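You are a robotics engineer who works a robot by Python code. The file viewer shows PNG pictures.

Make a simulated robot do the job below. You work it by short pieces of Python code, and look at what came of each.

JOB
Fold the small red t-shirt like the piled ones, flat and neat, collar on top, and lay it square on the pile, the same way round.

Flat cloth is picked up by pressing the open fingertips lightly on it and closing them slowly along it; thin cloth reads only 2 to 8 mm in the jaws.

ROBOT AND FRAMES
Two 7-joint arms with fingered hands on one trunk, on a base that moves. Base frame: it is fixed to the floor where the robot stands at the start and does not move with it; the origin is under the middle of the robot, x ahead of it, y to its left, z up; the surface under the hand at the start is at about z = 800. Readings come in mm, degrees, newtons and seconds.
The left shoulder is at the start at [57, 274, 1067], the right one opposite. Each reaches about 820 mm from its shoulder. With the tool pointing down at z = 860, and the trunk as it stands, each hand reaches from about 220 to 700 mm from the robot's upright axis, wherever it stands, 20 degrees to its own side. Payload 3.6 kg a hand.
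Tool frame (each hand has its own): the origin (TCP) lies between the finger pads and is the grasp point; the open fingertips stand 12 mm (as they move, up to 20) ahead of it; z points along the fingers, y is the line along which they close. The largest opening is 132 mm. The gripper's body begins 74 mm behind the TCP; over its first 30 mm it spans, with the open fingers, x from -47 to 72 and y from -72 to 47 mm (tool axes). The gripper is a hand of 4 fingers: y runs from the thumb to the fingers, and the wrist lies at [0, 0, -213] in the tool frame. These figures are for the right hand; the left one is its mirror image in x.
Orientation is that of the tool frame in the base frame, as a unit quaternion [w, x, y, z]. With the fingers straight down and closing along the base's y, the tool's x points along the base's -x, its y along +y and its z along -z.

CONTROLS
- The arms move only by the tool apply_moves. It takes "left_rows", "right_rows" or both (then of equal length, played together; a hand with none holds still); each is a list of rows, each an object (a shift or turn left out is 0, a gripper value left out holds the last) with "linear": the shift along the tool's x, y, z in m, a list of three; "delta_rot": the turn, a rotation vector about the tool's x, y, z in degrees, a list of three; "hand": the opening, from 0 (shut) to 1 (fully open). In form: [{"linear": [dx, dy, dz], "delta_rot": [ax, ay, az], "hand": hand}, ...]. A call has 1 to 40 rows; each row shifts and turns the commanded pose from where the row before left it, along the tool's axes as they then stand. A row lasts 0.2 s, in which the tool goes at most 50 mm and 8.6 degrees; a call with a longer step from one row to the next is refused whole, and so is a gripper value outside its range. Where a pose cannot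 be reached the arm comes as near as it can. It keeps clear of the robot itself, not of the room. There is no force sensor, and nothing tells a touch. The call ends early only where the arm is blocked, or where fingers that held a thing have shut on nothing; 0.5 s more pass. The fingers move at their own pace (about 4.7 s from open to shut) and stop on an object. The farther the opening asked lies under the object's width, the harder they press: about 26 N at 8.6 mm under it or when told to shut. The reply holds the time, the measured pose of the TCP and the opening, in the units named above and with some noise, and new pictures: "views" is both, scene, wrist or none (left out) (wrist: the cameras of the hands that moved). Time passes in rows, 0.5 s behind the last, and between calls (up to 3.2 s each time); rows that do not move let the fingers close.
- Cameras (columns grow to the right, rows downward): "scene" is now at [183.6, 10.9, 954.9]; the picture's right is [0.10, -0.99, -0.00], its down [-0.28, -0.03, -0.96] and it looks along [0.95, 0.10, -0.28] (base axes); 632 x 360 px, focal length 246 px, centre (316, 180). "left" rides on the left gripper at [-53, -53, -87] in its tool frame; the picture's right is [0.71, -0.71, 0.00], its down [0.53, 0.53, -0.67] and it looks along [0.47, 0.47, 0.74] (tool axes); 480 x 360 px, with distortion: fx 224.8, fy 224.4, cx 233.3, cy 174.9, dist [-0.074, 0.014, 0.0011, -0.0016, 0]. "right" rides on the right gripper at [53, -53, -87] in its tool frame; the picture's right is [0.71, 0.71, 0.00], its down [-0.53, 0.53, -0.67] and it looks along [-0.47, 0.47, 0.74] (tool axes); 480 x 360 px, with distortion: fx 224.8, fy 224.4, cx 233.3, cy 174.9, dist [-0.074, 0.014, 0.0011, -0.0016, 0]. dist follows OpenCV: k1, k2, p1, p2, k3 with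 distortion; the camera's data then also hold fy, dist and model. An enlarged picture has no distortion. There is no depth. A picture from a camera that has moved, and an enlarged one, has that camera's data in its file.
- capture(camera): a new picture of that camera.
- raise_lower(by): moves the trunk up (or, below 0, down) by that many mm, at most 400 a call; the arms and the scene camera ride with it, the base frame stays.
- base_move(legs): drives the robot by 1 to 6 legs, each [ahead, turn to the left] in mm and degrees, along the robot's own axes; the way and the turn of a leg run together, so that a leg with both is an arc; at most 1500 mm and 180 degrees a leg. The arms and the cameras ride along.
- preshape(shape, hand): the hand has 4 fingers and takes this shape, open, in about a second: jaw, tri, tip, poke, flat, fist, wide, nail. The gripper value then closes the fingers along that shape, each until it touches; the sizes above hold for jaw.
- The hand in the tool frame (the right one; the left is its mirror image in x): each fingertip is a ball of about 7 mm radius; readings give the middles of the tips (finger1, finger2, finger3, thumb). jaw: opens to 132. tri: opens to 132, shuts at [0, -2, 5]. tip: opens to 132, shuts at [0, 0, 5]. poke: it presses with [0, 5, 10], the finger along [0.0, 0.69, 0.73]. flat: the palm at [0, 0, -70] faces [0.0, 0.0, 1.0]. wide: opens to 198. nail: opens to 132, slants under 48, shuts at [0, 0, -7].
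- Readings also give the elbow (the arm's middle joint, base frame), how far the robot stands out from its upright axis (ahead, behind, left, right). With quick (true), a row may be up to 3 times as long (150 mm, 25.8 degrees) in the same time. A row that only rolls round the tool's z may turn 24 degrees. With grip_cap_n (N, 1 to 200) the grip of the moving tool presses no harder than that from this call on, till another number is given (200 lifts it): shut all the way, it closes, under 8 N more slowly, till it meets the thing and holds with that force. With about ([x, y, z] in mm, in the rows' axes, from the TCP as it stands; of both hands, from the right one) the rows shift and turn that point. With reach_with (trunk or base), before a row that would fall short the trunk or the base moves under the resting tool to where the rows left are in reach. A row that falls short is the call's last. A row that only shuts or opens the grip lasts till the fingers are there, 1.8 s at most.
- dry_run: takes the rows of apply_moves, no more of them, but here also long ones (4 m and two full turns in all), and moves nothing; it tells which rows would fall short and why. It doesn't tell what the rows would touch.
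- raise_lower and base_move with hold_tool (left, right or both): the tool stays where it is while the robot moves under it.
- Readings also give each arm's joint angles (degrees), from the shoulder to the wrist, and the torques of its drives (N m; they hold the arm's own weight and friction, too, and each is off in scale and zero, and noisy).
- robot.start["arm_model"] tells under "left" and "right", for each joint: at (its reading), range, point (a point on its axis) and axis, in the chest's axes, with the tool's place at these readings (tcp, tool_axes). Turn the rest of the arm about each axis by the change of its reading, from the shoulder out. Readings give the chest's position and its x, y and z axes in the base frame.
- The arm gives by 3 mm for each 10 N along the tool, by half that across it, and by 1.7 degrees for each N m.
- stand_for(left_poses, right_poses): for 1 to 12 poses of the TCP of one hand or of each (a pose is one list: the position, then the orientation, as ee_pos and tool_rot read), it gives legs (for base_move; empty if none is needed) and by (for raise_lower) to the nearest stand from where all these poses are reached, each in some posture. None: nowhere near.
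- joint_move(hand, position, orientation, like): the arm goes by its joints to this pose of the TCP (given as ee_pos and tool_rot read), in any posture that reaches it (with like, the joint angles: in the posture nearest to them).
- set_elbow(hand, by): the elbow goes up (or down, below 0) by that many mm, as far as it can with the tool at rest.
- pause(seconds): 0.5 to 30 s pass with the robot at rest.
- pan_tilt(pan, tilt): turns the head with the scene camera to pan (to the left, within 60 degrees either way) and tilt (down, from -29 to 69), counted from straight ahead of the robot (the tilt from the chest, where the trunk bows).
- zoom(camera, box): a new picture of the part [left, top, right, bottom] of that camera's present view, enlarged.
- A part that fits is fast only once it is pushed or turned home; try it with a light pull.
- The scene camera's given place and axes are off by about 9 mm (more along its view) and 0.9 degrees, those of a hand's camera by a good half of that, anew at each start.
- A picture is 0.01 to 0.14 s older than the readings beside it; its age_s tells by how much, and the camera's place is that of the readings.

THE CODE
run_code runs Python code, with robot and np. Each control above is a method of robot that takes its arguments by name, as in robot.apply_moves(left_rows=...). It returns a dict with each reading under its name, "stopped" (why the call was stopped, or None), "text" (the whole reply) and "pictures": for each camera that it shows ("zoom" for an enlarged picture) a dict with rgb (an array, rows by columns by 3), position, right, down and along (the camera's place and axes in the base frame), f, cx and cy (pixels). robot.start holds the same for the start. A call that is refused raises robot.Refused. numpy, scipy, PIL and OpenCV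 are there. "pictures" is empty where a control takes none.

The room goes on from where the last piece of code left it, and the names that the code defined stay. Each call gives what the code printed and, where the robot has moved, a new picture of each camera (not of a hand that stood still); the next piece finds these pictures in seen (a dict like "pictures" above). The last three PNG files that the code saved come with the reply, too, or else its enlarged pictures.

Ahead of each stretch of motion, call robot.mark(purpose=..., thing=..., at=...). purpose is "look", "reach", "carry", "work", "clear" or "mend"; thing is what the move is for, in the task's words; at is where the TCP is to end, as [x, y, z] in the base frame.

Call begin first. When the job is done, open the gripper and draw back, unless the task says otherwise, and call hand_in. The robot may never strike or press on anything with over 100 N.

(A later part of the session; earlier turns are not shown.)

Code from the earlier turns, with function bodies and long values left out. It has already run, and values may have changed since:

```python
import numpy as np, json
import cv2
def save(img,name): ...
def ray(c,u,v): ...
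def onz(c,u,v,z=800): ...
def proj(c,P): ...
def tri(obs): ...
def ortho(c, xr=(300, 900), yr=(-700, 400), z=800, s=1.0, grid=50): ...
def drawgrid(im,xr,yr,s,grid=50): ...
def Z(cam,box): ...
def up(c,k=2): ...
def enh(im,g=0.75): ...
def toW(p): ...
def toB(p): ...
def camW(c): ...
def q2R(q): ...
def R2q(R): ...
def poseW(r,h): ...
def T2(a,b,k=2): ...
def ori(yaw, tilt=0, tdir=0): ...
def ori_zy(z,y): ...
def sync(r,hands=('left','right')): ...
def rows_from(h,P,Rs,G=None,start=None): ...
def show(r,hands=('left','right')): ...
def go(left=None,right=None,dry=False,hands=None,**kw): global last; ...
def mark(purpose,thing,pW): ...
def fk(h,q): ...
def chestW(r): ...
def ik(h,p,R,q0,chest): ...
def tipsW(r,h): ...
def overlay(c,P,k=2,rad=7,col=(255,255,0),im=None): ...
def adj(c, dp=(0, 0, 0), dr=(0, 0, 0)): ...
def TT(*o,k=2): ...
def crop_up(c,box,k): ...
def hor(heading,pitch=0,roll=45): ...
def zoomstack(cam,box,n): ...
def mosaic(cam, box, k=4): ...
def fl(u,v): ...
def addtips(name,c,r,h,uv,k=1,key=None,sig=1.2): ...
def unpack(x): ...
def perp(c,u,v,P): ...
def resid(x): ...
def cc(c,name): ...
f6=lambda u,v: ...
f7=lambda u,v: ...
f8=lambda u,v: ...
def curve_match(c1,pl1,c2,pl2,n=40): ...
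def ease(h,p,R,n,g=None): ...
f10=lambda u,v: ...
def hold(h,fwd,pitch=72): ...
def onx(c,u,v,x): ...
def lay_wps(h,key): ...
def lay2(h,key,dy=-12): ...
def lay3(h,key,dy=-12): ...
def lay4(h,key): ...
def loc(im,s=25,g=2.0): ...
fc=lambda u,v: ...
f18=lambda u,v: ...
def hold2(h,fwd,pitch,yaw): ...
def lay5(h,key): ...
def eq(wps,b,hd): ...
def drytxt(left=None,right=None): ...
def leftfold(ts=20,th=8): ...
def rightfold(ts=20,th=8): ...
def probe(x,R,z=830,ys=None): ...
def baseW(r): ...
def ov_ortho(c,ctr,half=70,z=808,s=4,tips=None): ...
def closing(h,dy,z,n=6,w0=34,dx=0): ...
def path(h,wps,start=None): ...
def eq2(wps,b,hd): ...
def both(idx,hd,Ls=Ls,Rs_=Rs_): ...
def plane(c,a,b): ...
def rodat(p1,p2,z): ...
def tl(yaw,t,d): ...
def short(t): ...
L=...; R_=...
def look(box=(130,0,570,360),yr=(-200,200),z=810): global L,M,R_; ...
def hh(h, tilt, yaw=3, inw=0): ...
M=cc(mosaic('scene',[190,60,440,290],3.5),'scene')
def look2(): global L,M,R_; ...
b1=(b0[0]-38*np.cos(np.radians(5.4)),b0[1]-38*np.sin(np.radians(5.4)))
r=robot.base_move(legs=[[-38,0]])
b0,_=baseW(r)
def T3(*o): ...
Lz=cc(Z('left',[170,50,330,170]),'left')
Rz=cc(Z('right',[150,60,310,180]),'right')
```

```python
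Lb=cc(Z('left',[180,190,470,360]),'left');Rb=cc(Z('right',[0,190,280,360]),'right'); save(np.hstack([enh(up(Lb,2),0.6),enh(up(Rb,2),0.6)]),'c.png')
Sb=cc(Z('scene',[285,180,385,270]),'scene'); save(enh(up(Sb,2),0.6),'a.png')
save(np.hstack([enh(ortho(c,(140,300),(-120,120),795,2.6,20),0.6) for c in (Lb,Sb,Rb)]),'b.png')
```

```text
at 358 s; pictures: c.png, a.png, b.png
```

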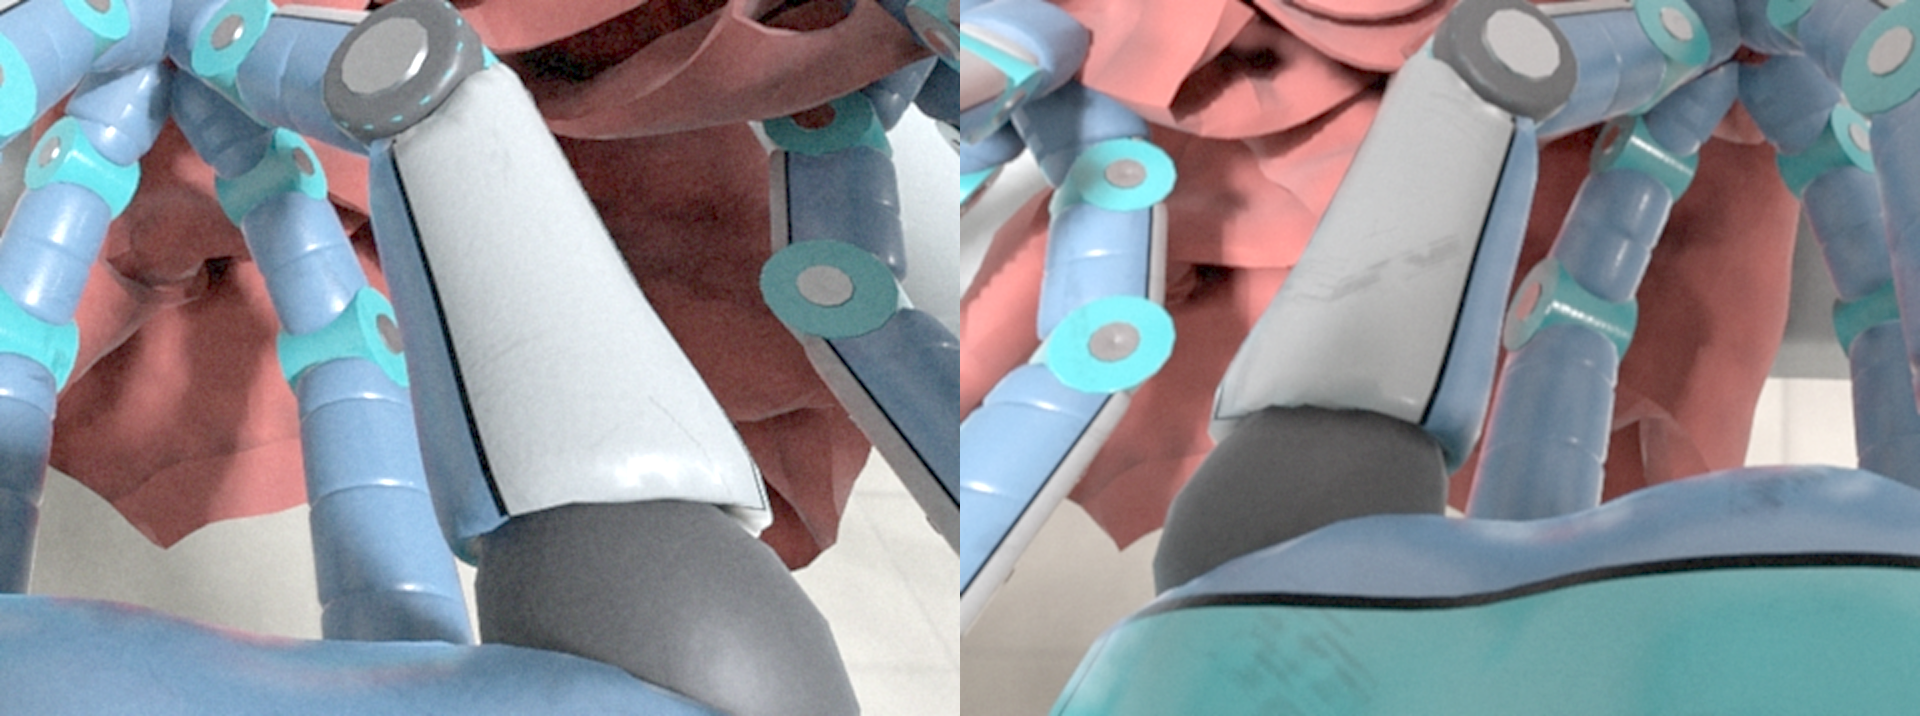

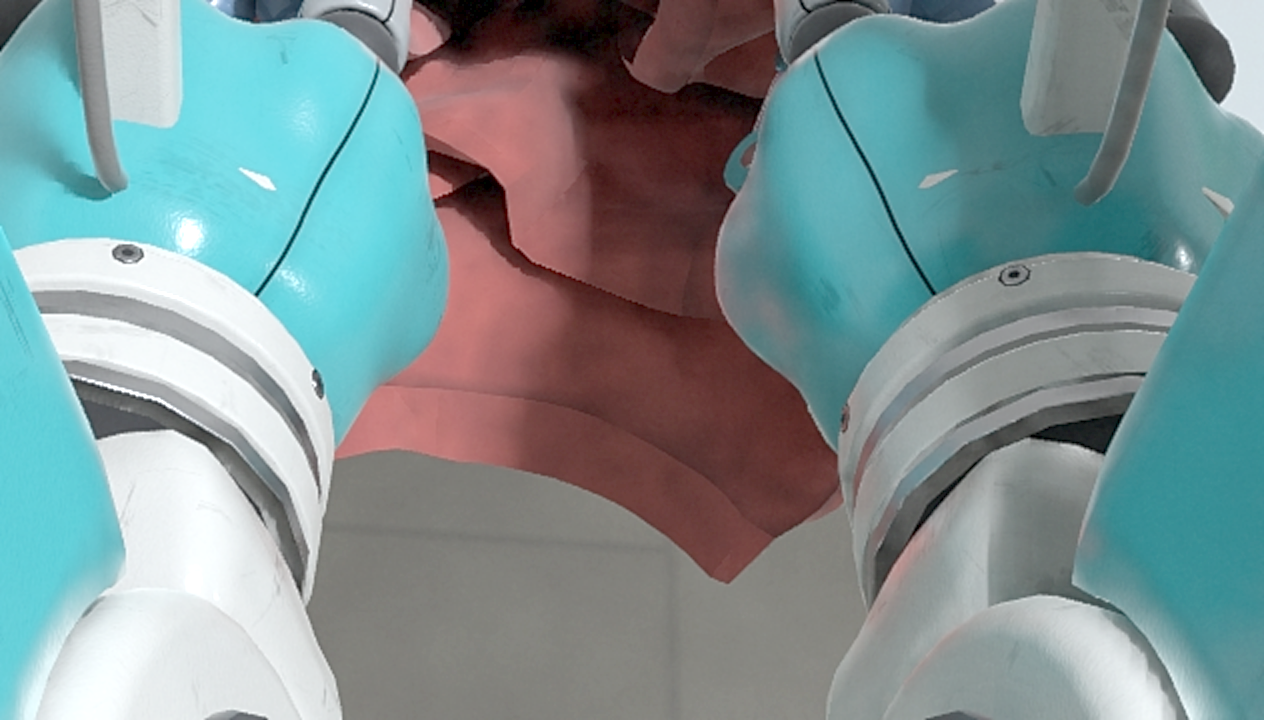

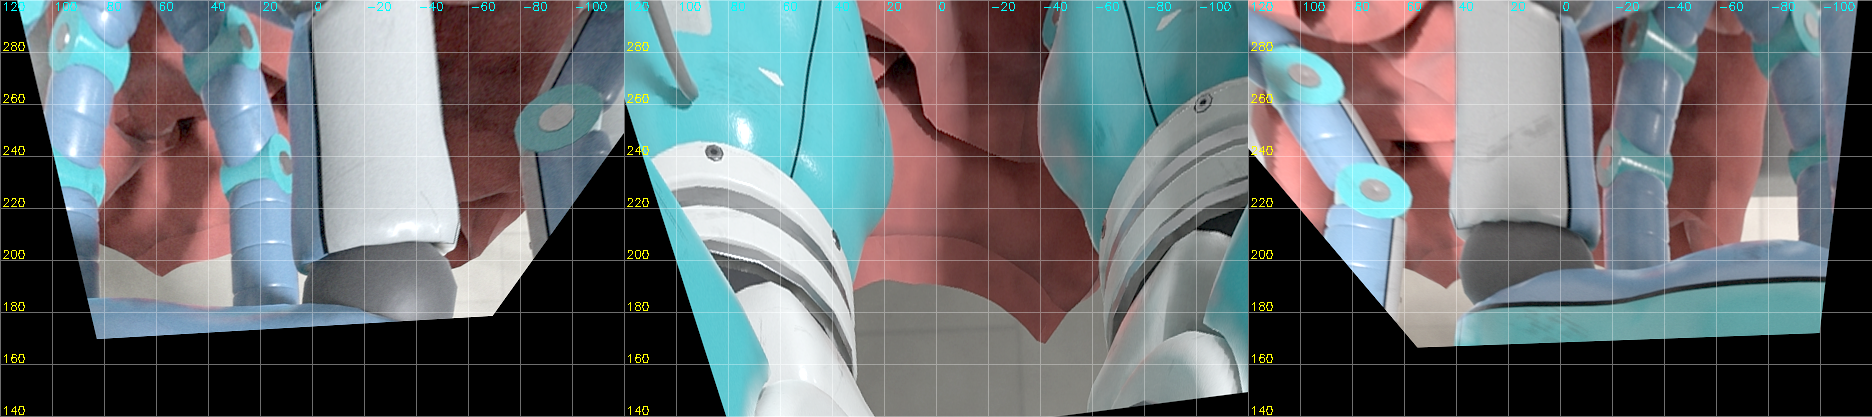

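```python
Lw=[(4,(241,59,867),None,34),(4,(215,59,866),hh('left',76),34),(5,(178,60,880),hh('left',60),34)]
Rw=[(4,(247,-67,867),None,34),(4,(221,-68,866),hh('right',76),34),(5,(182,-68,880),hh('right',60),34)]
t=drytxt(Lw,Rw);print(t[:500])
if 'every row' in t:
    mark('clear','red t-shirt',(182,-68,880))
    r=go(left=Lw,right=Rw); look2()
    save(np.hstack([enh(ortho(c,(150,500),(-150,150),822,2),0.6) for c in (L,M,R_)]),'b.png')
```

```text
every row is in reach
left 13 rows, max step 8.9 mm 3.2 deg
right 13 rows, max step 9.4 mm 3.2 deg
t 362.6 stopped None
left p [177.9  60.8 878.8] err [-0.1  0.8 -1.2] z [ 0.86  0.04 -0.5 ] y [-0.39  0.69 -0.61] w 34.5 q [104.0, 8.0, -127.0, 115.0, -152.0, 86.0, 109.0] elb [  72.  193. 1227.]
right p [182.7 -68.1 879.8] err [ 0.7 -0.1 -0.2] z [ 0.86  0.05 -0.5 ] y [-0.32 -0.73 -0.61] w 34.2 q [101.0, 12.0, -127.0, 118.0, -151.0, 91.0, 110.0] elb [ 114. -208. 1219.]
chest [-250.  -28. 1178.]
at 363 s; pictures: scene, right, left, a.png, c.png, b.png
```

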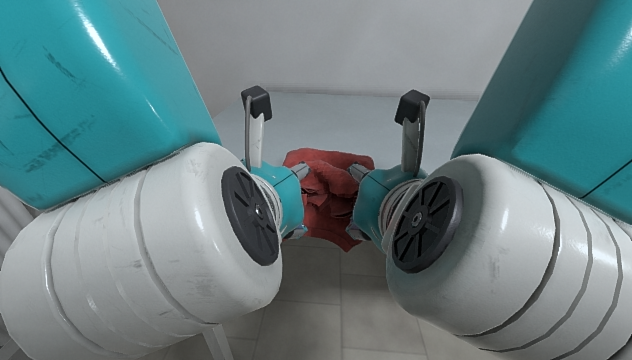

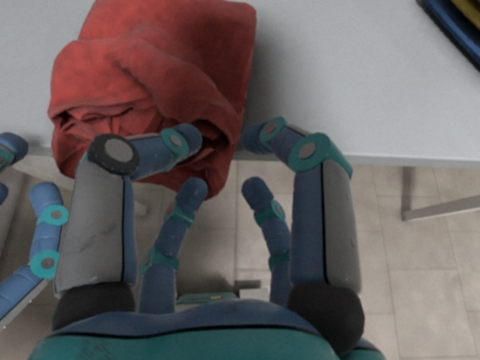

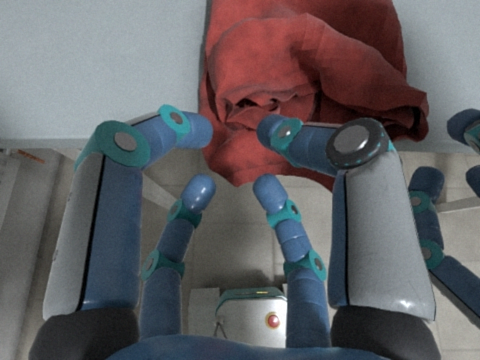

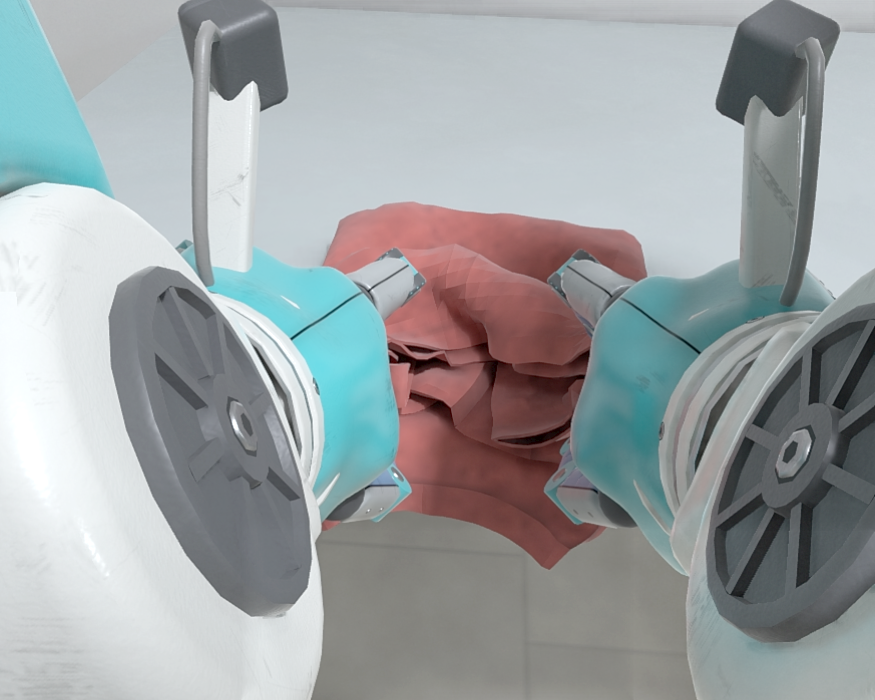

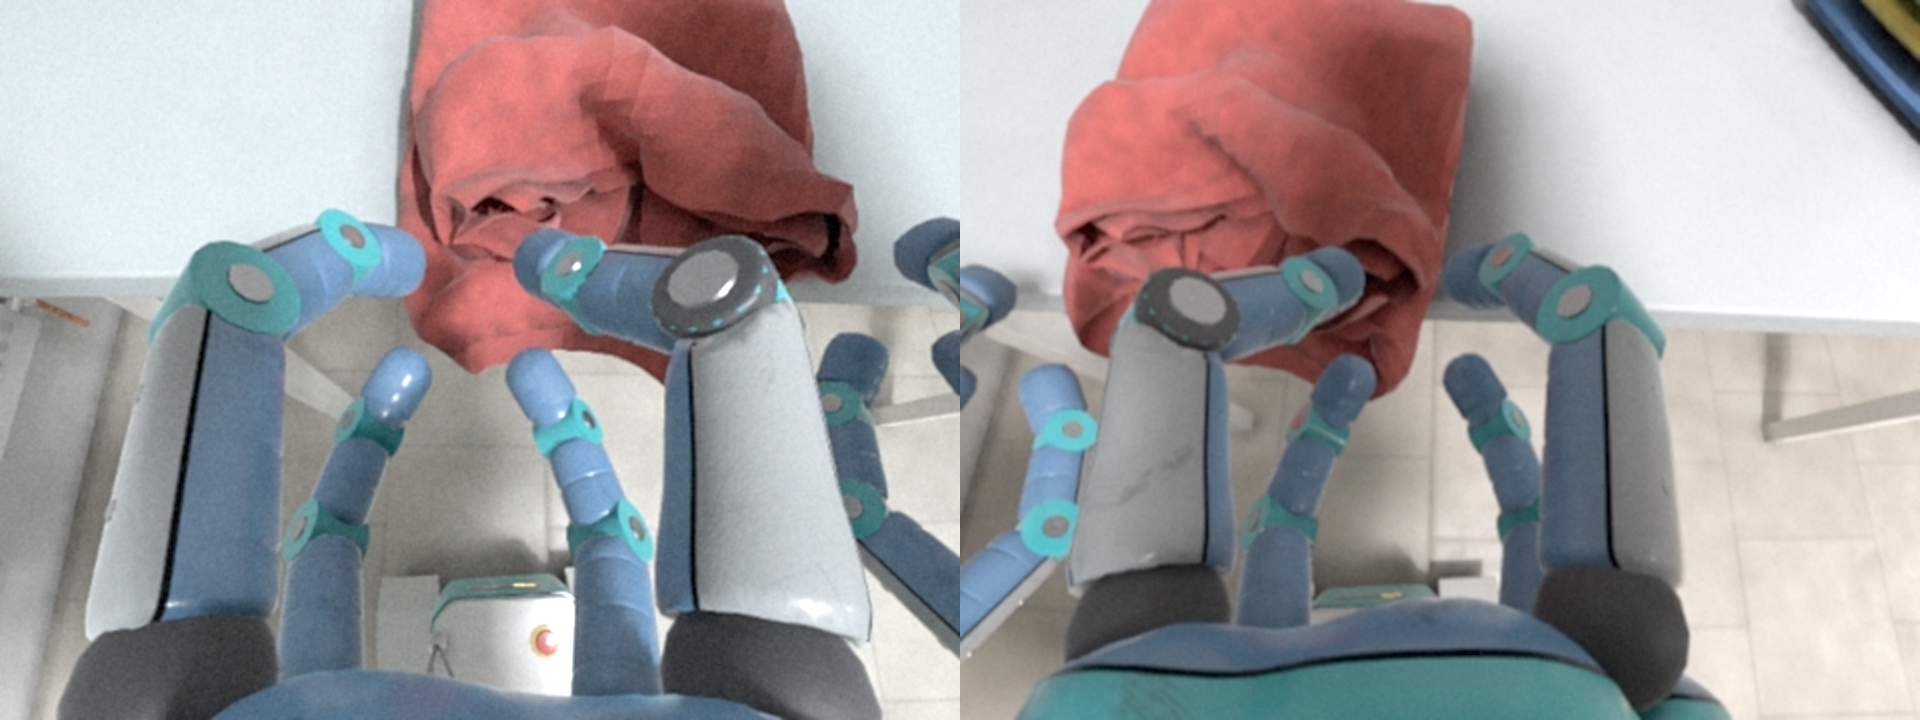

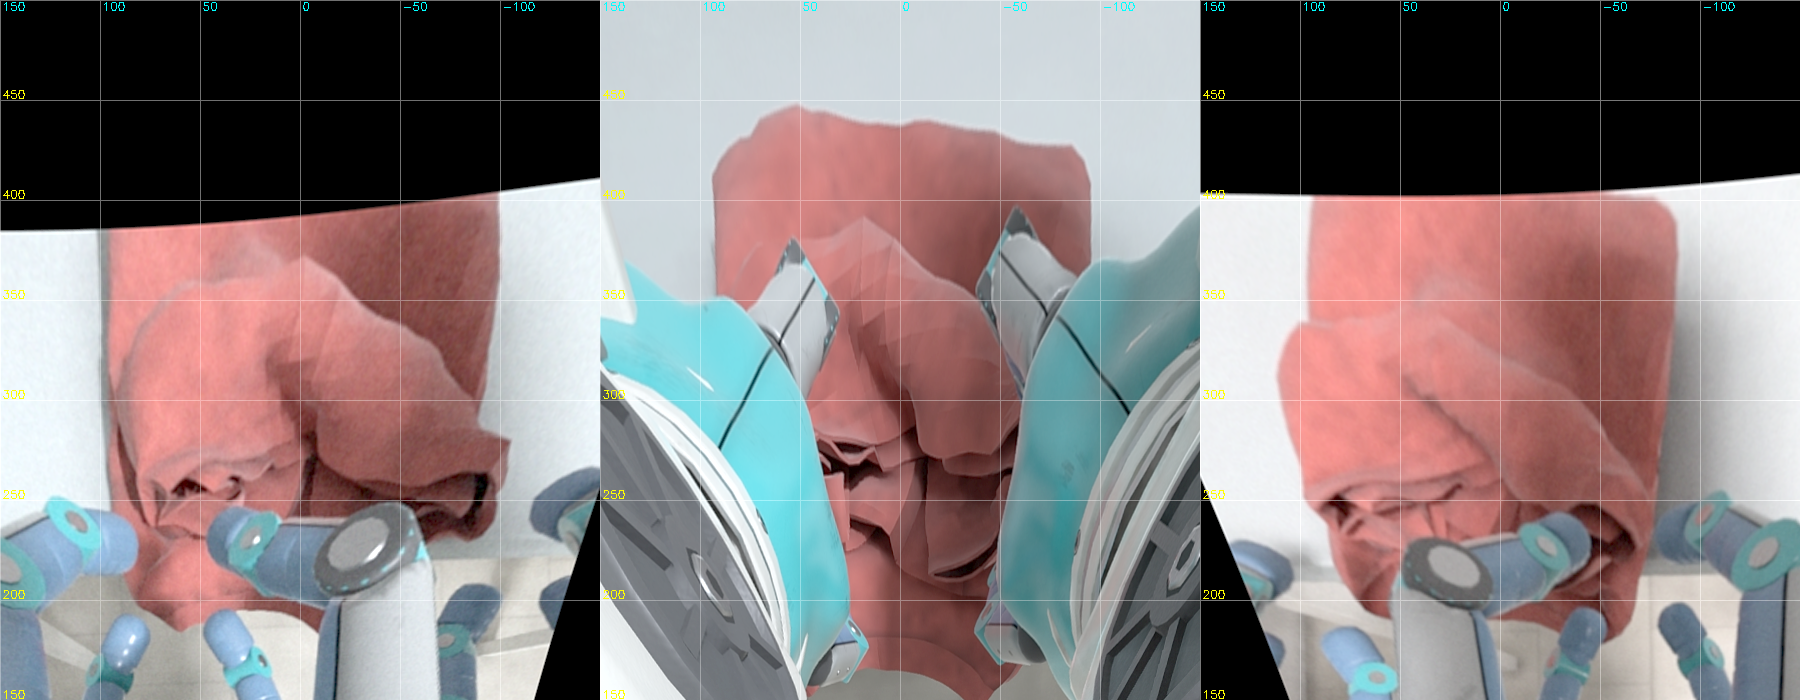

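```python
Lz=cc(Z('left',[180,0,460,210]),'left');Rz=cc(Z('right',[20,0,300,210]),'right')
save(np.hstack([enh(up(Lz,2),0.6),enh(up(Rz,2),0.6)]),'c.png')
def heightmap(cams,xr,yr,zs,s=1.5,win=9):
    xs=np.arange(xr[1],xr[0],-1/s); ys=np.arange(yr[1],yr[0],-1/s); X,Y=np.meshgrid(xs,ys,indexing='ij')
    G=[]
    for c in cams:
        g=np.log(c['rgb'].astype(np.float32).mean(2)+8); G.append(g)
    sc=[]
    for z in zs:
        W_=[]
        for c,g in zip(cams,G):
            uv=proj(c,np.stack([X,Y,np.full_like(X,z)],-1)).astype(np.float32)
            w=cv2.remap(g,uv[...,0],uv[...,1],cv2.INTER_LINEAR,borderValue=0)
            w=cv2.GaussianBlur(w,(0,0),1.0)-cv2.GaussianBlur(w,(0,0),6); W_.append(w)
        t=0;n=0
        for i in range(len(W_)):
            for j in range(i+1,len(W_)):
                a,b=W_[i],W_[j]; B=lambda v:cv2.GaussianBlur(v,(0,0),win)
                t=t+B(a*b)/np.sqrt(B(a*a)*B(b*b)+1e-10); n+=1
        sc.append(t/n)
    sc=np.array(sc); k=sc.argmax(0); return np.array(zs)[k],sc.max(0),X,Y
def showh(H,S,xr,yr,s,z0,z1,thr=0.4):
    im=cv2.applyColorMap(np.clip((H-z0)/(z1-z0)*255,0,255).astype(np.uint8),cv2.COLORMAP_TURBO)[...,::-1].copy(); im[S<thr]=0
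    return im
xr,yr=(170,420),(-120,130)
H,S,X,Y=heightmap([Lz,Rz],xr,yr,np.arange(770,895,1.5))
im=showh(H,S,xr,yr,1.5,790,890); im=drawgrid(cv2.resize(im,None,fx=2,fy=2,interpolation=cv2.INTER_NEAREST),xr,yr,3,50); save(im,'b.png')
for x in range(390,180,-20):
    i=int((xr[1]-x)*1.5); print(x,[ (int(H[i,int((yr[1]-y)*1.5)]) if S[i,int((yr[1]-y)*1.5)]>0.4 else 0) for y in range(80,-81,-20)])
```

```text
390 [0, 849, 0, 0, 0, 0, 0, 0, 0]
370 [0, 0, 0, 0, 0, 0, 0, 0, 833]
350 [0, 0, 0, 0, 0, 831, 0, 0, 834]
330 [797, 0, 0, 0, 0, 0, 0, 0, 834]
310 [0, 774, 0, 0, 809, 0, 0, 852, 834]
290 [836, 792, 0, 860, 0, 0, 854, 0, 837]
270 [834, 0, 860, 851, 0, 873, 0, 0, 885]
250 [0, 0, 890, 0, 0, 0, 0, 0, 875]
230 [870, 0, 782, 893, 0, 0, 0, 0, 0]
210 [806, 0, 0, 0, 0, 0, 830, 0, 0]
190 [770, 770, 770, 770, 776, 794, 0, 782, 807]
at 363 s; pictures: c.png, b.png
```

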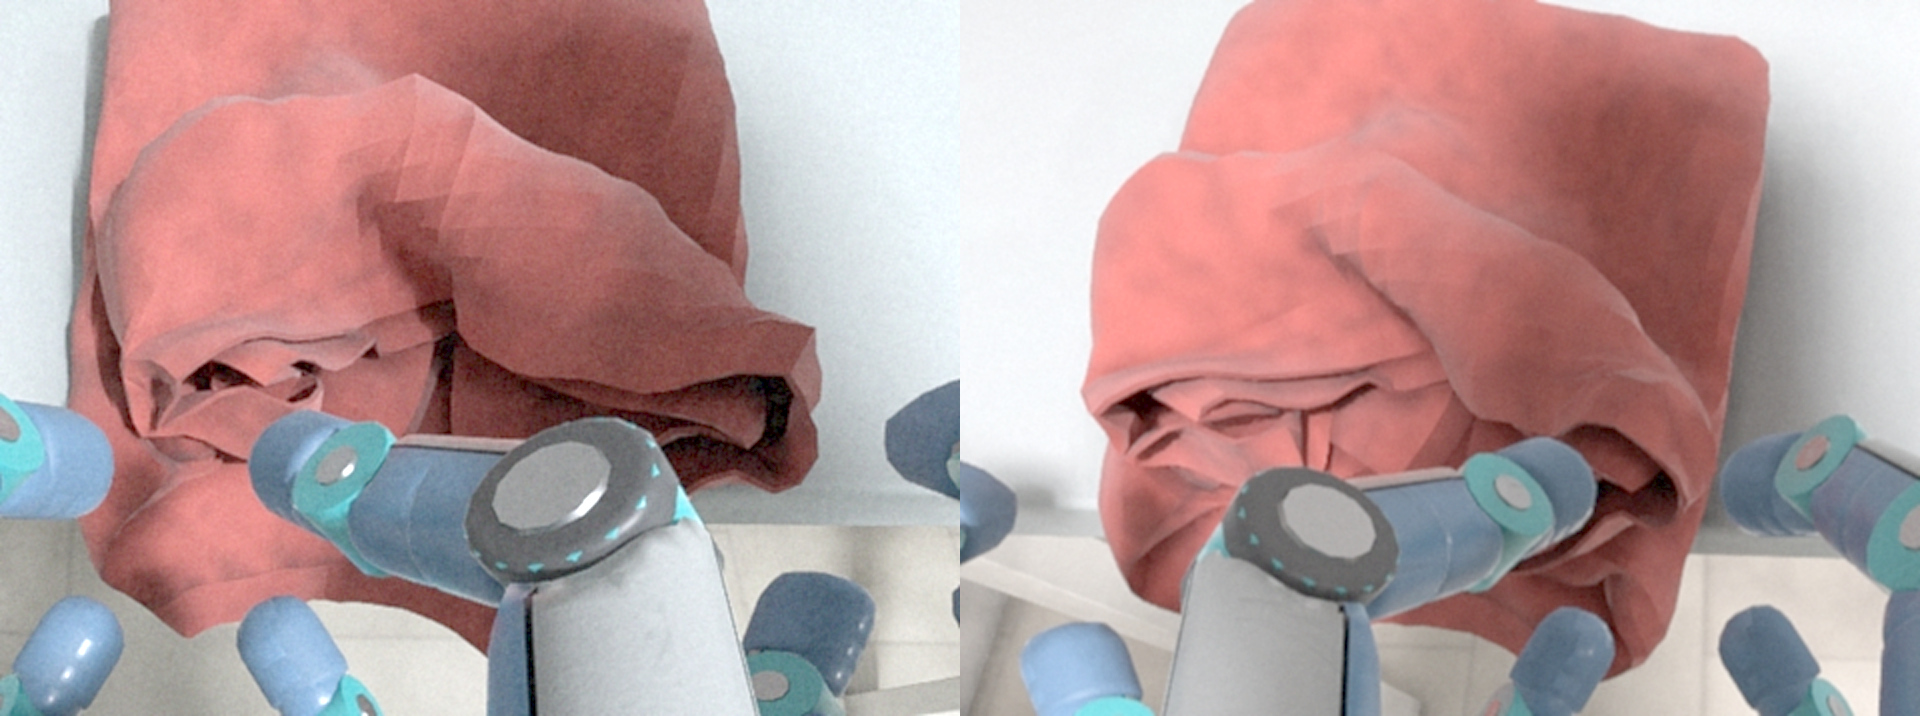

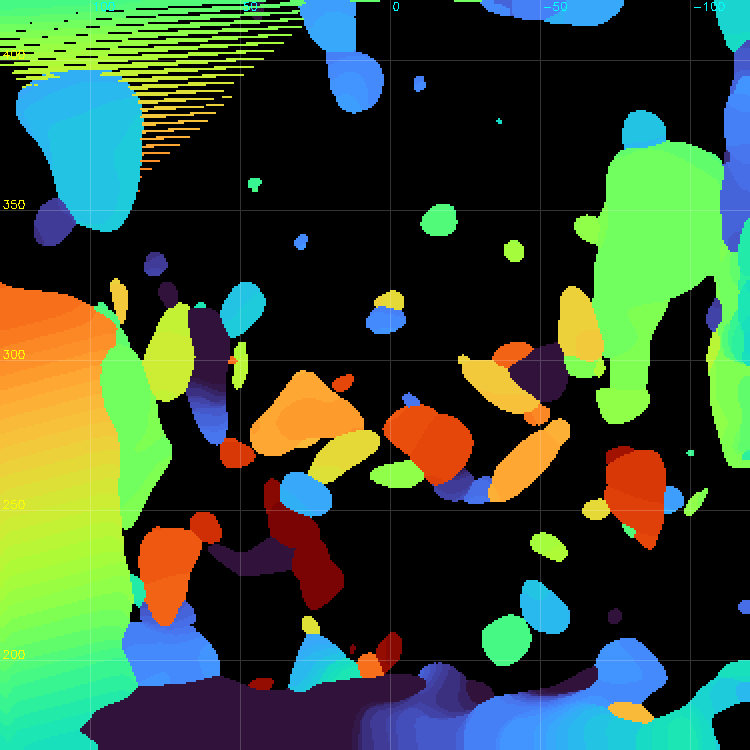

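```python
for n,a,b in [('peak',(417,75),(415,150)),('hemLcorner',(125,355),(125,390)),('hem notch',(455,300),(470,345)),('hemRtop',(812,327),(700,375)),('crease',(362,205),(345,228)),('layer2',(372,340),(405,372)),('flapL low',(140,437),(150,455)),('hemR low',(778,492),(725,510)),('hemR mid',(560,380),(520,420)),('humpL',(215,100),(200,152)),('Lshoulder',(100,578),(178,595))]:
    print(n,TT((Lz,)+a,(Rz,)+b))
Sb=cc(Z('scene',[275,135,385,260]),'scene'); save(enh(up(Sb,2),0.6),'a.png')
```

```text
peak (array([305.6,  12.9, 860.4]), array([5.2, 5.2]))
hemLcorner (array([241.6,  77.1, 843.6]), array([2.7, 2.7]))
hem notch (array([263.5,  -1. , 839.1]), array([3.8, 3.8]))
hemRtop (array([241.3, -62.5, 860.8]), array([3.4, 3.4]))
crease (array([278.6,  25. , 855.6]), array([0.5, 0.5]))
layer2 (array([258. ,  17.3, 832.2]), array([2.7, 2.7]))
flapL low (array([227.6,  73.3, 834.4]), array([1.3, 1.3]))
hemR low (array([218.1, -69.3, 838.7]), array([1.6, 1.6]))
hemR mid (array([237.4, -19.8, 846. ]), array([3.3, 3.3]))
humpL (array([294. ,  59.4, 864.3]), array([2.9, 2.9]))
Lshoulder (array([203. ,  84.3, 800.6]), array([2.2, 2.2]))
at 363 s; pictures: a.png
```

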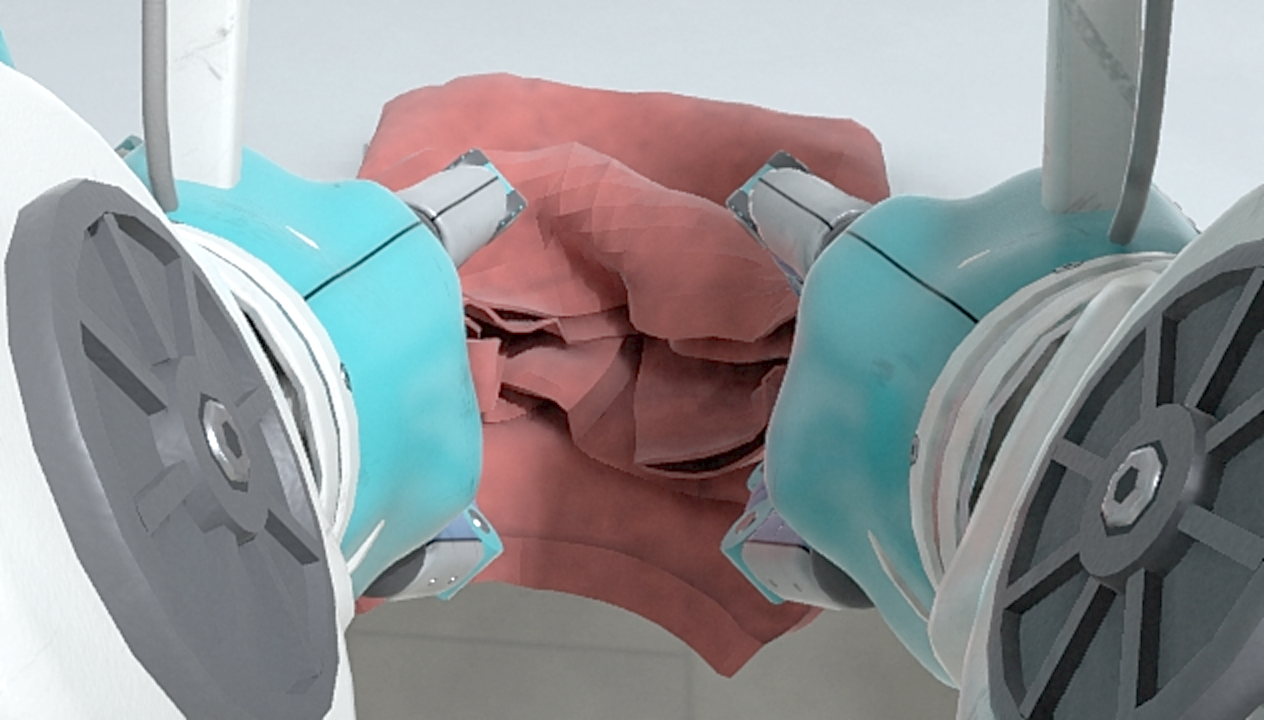

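```python
RAn=ori(273,33,48)
Lw=[(5,(228,57,905),hh('left',30),34),(5,(278,52,892),hh('left',3),34),(3,(280,52,856),hh('left',0),34),(4,(280,52,827),hh('left',0),34)]
Rw=[(5,(275,-62,918),ori(245,45,20),34),(5,(375,-34,885),RAn,34),(3,(386,-27,848),RAn,34),(4,(386,-27,829.5),RAn,34)]
t=drytxt(Lw,Rw);print(t[:700])
if 'every row' in t:
    mark('mend','red t-shirt, hem',(280,52,827))
    r=go(left=Lw,right=Rw); look2(); print(tipsW(r,'left').round(1),tipsW(r,'right').round(1))
```

```text
every row is in reach
left 17 rows, max step 14.3 mm 6.0 deg
right 17 rows, max step 25.8 mm 6.1 deg
t 366.6 stopped None
left p [279.8  52.3 828. ] err [-0.2  0.3  1. ] z [ 0.01 -0.   -1.  ] y [-0.75  0.67 -0.01] w 34.7 q [90.0, 10.0, -108.0, 48.0, -67.0, 62.0, 3.0] elb [  74.  218. 1166.]
right p [386.2 -27.6 829.6] err [ 0.2 -0.6  0.1] z [ 0.36  0.4  -0.84] y [ 0.13 -0.91 -0.38] w 34.2 q [98.0, 11.0, -147.0, 54.0, -164.0, -14.0, 84.0] elb [ 116. -218. 1201.]
chest [-250.  -28. 1178.]
[[295.   69.6 822.7]
 [262.1  67.9 822.2]
 [264.1  34.1 822.4]
 [297.1  37.6 822.8]] [[410.4 -26.5 834.9]
 [391.5 -45.7 816.4]
 [366.6 -25.1 817. ]
 [384.2  -3.2 834.9]]
at 367 s; pictures: scene, right, left, a.png, c.png
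```

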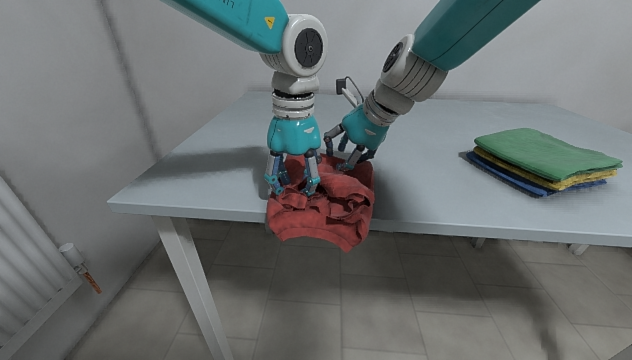

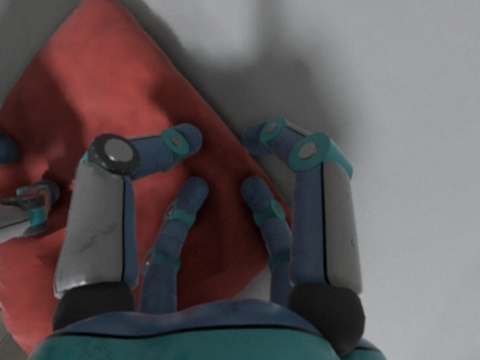

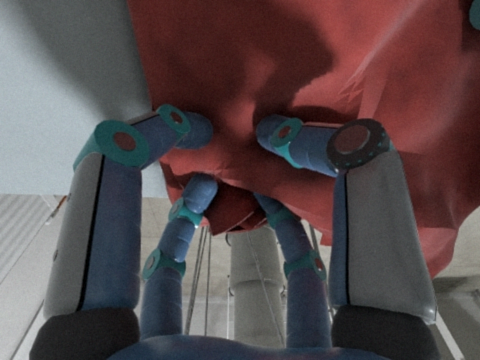

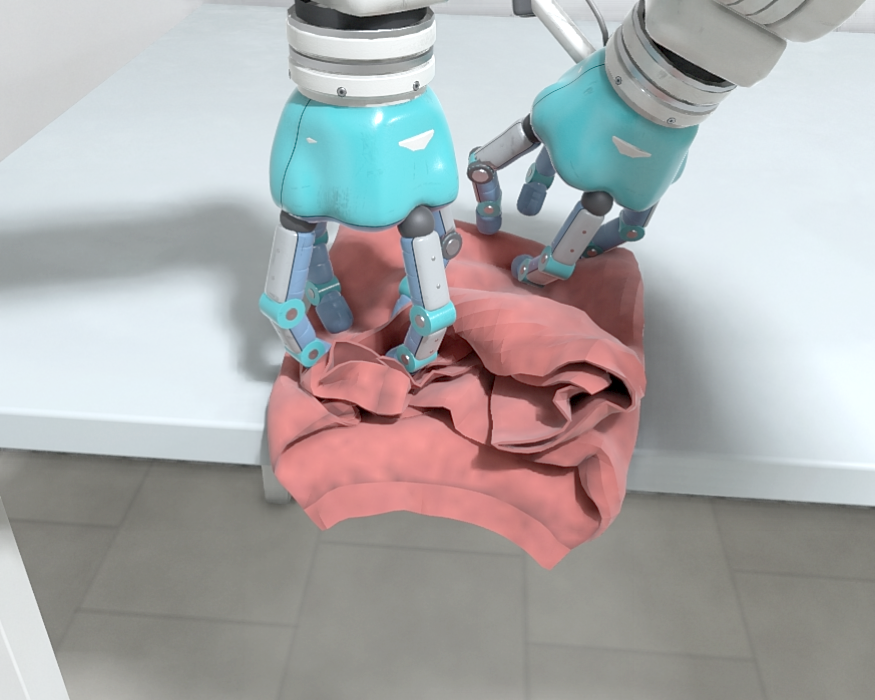

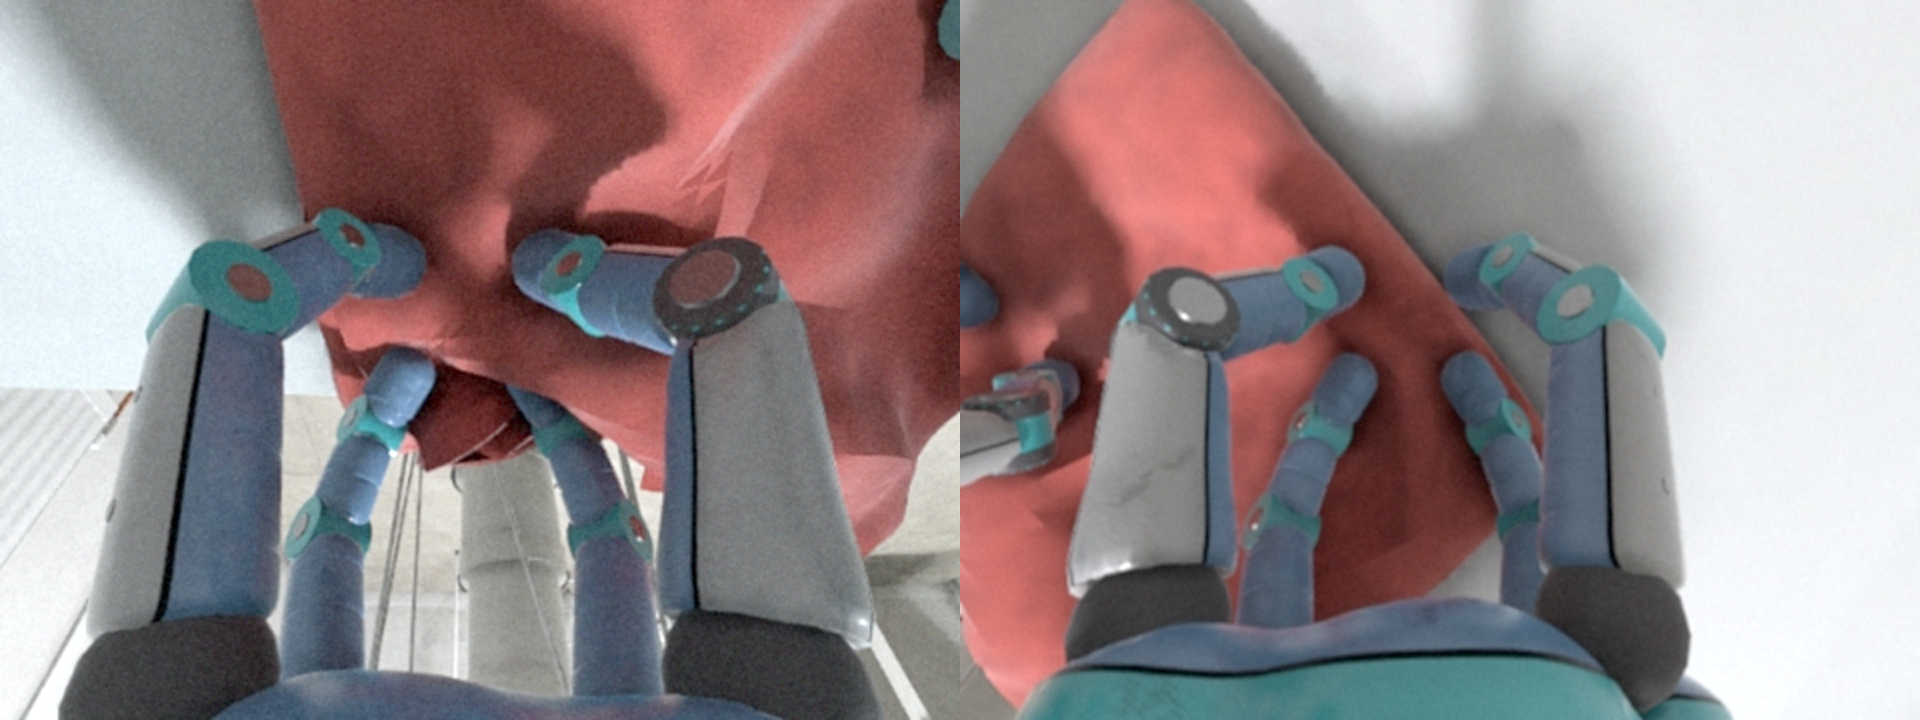

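```python
r=go(left=[(2,(280,52,825),None,34)],right=[(2,(386,-27,826),None,34)])
eL=poseW(r,'left')[0][2]-825; eR=poseW(r,'right')[0][2]-826
if eR>1.2:
    mark('mend','red t-shirt, hem',(253,62,825))
    r=go(left=[(8,(253,62,824.5),None,34)]); look2()
```

```text
left 2 rows, max step 1.0 mm 0.0 deg
right 2 rows, max step 1.8 mm 0.0 deg
t 368.1 stopped None
left p [280.   52.3 827.3] err [-0.   0.3  2.3] z [ 0.01 -0.   -1.  ] y [-0.75  0.67 -0.01] w 34.3 q [90.0, 10.0, -108.0, 48.0, -67.0, 62.0, 3.0] elb [  75.  217. 1165.]
right p [385.5 -27.2 827. ] err [-0.5 -0.2  1. ] z [ 0.36  0.4  -0.84] y [ 0.13 -0.91 -0.38] w 34.3 q [98.0, 11.0, -147.0, 54.0, -164.0, -14.0, 84.0] elb [ 116. -218. 1198.]
chest [-251.  -28. 1178.]
at 368 s; pictures: scene
```

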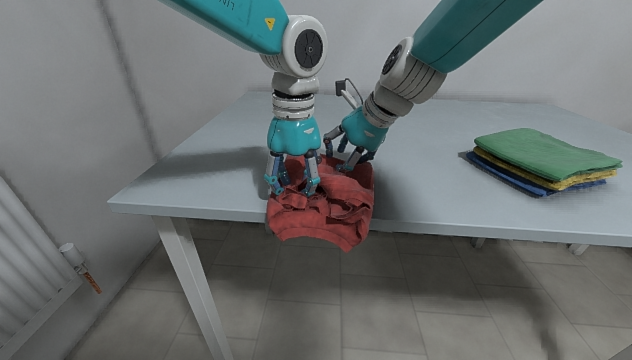

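```python
mark('mend','red t-shirt, hem',(253,62,825))
r=go(left=[(2,(280,52,826),None,34),(8,(253,62,825),None,34)],right=[(2,(386,-27,824),None,34),(8,(386,-27,824),None,34)]); look2()
```

```text
left 10 rows, max step 6.2 mm 0.0 deg
right 10 rows, max step 1.3 mm 0.0 deg
t 370.7 stopped None
left p [254.2  61.8 826.7] err [ 1.2 -0.2  1.7] z [ 0.01 -0.   -1.  ] y [-0.75  0.67 -0.01] w 36.4 q [92.0, 16.0, -110.0, 62.0, -70.0, 57.0, 11.0] elb [  78.  244. 1185.]
right p [385.7 -26.7 826.7] err [-0.3  0.3  2.7] z [ 0.36  0.41 -0.84] y [ 0.13 -0.91 -0.39] w 34.3 q [98.0, 11.0, -147.0, 54.0, -164.0, -14.0, 84.0] elb [ 116. -218. 1198.]
chest [-251.  -28. 1178.]
at 371 s; pictures: scene, left, a.png, c.png
```

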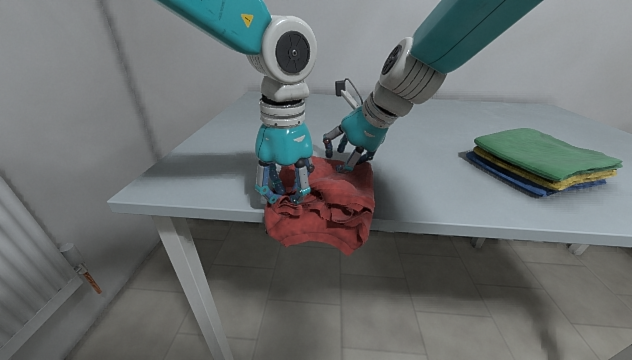

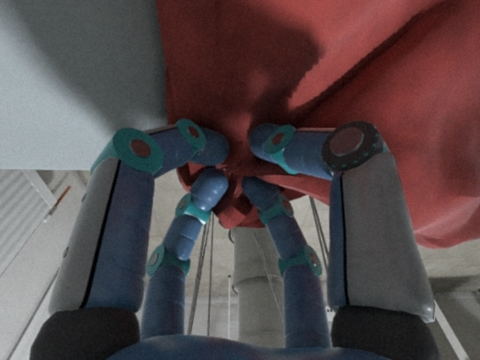

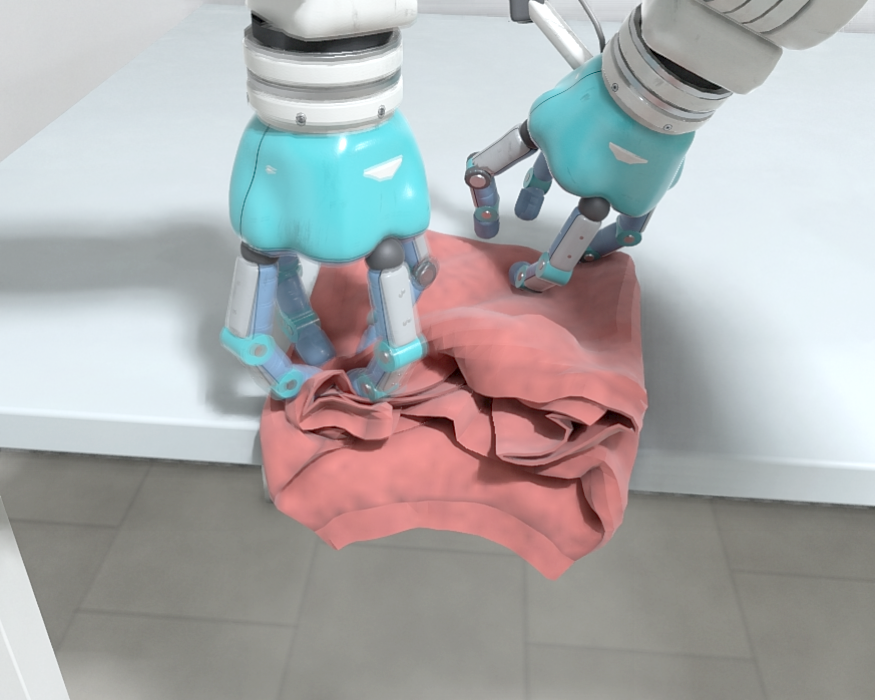

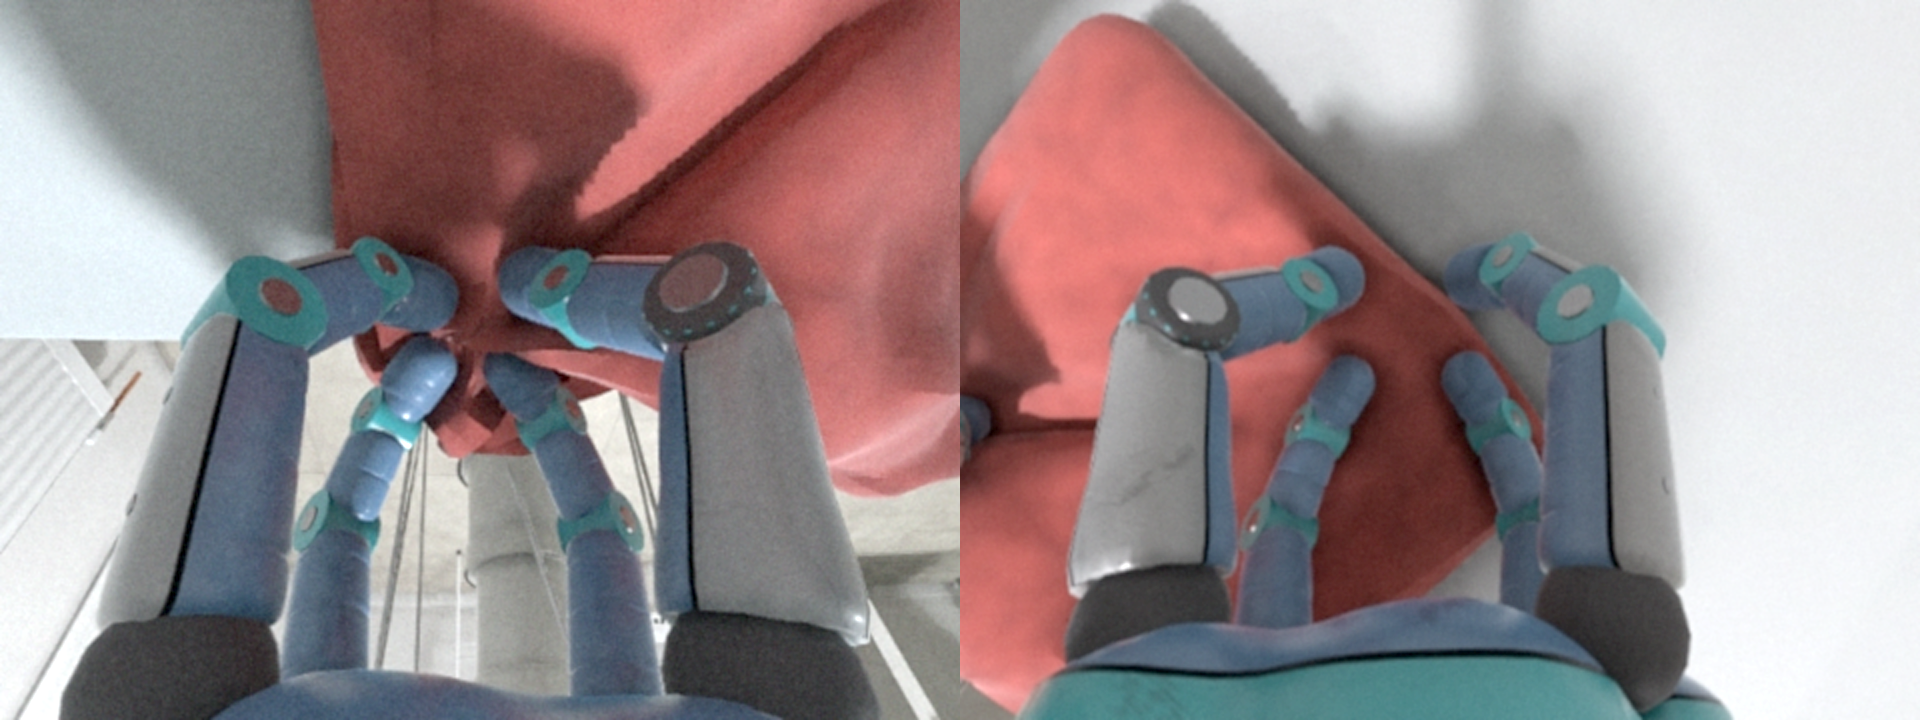

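```python
d=robot.dry_run(left_rows=[{'linear':[0,0,0]}]); tp=np.array([toW(p) for p in d['left fingertips at the last pose, as now bent (base frame)']]); print(tp.round())
Sb=cc(Z('scene',[250,150,390,265]),'scene'); save(enh(up(Sb,2),0.6),'a.png')
Lz=cc(Z('left',[150,80,350,240]),'left'); save(enh(up(Lz,2),0.5),'c.png')
Rz=cc(Z('right',[0,0,300,300]),'right'); save(enh(ortho(Rz,(200,450),(-130,130),822,3),0.6),'b.png')
```

```text
[[262.  72. 823.]
 [243.  72. 823.]
 [243.  52. 823.]
 [267.  49. 822.]]
at 371 s; pictures: scene, a.png, c.png, b.png
```

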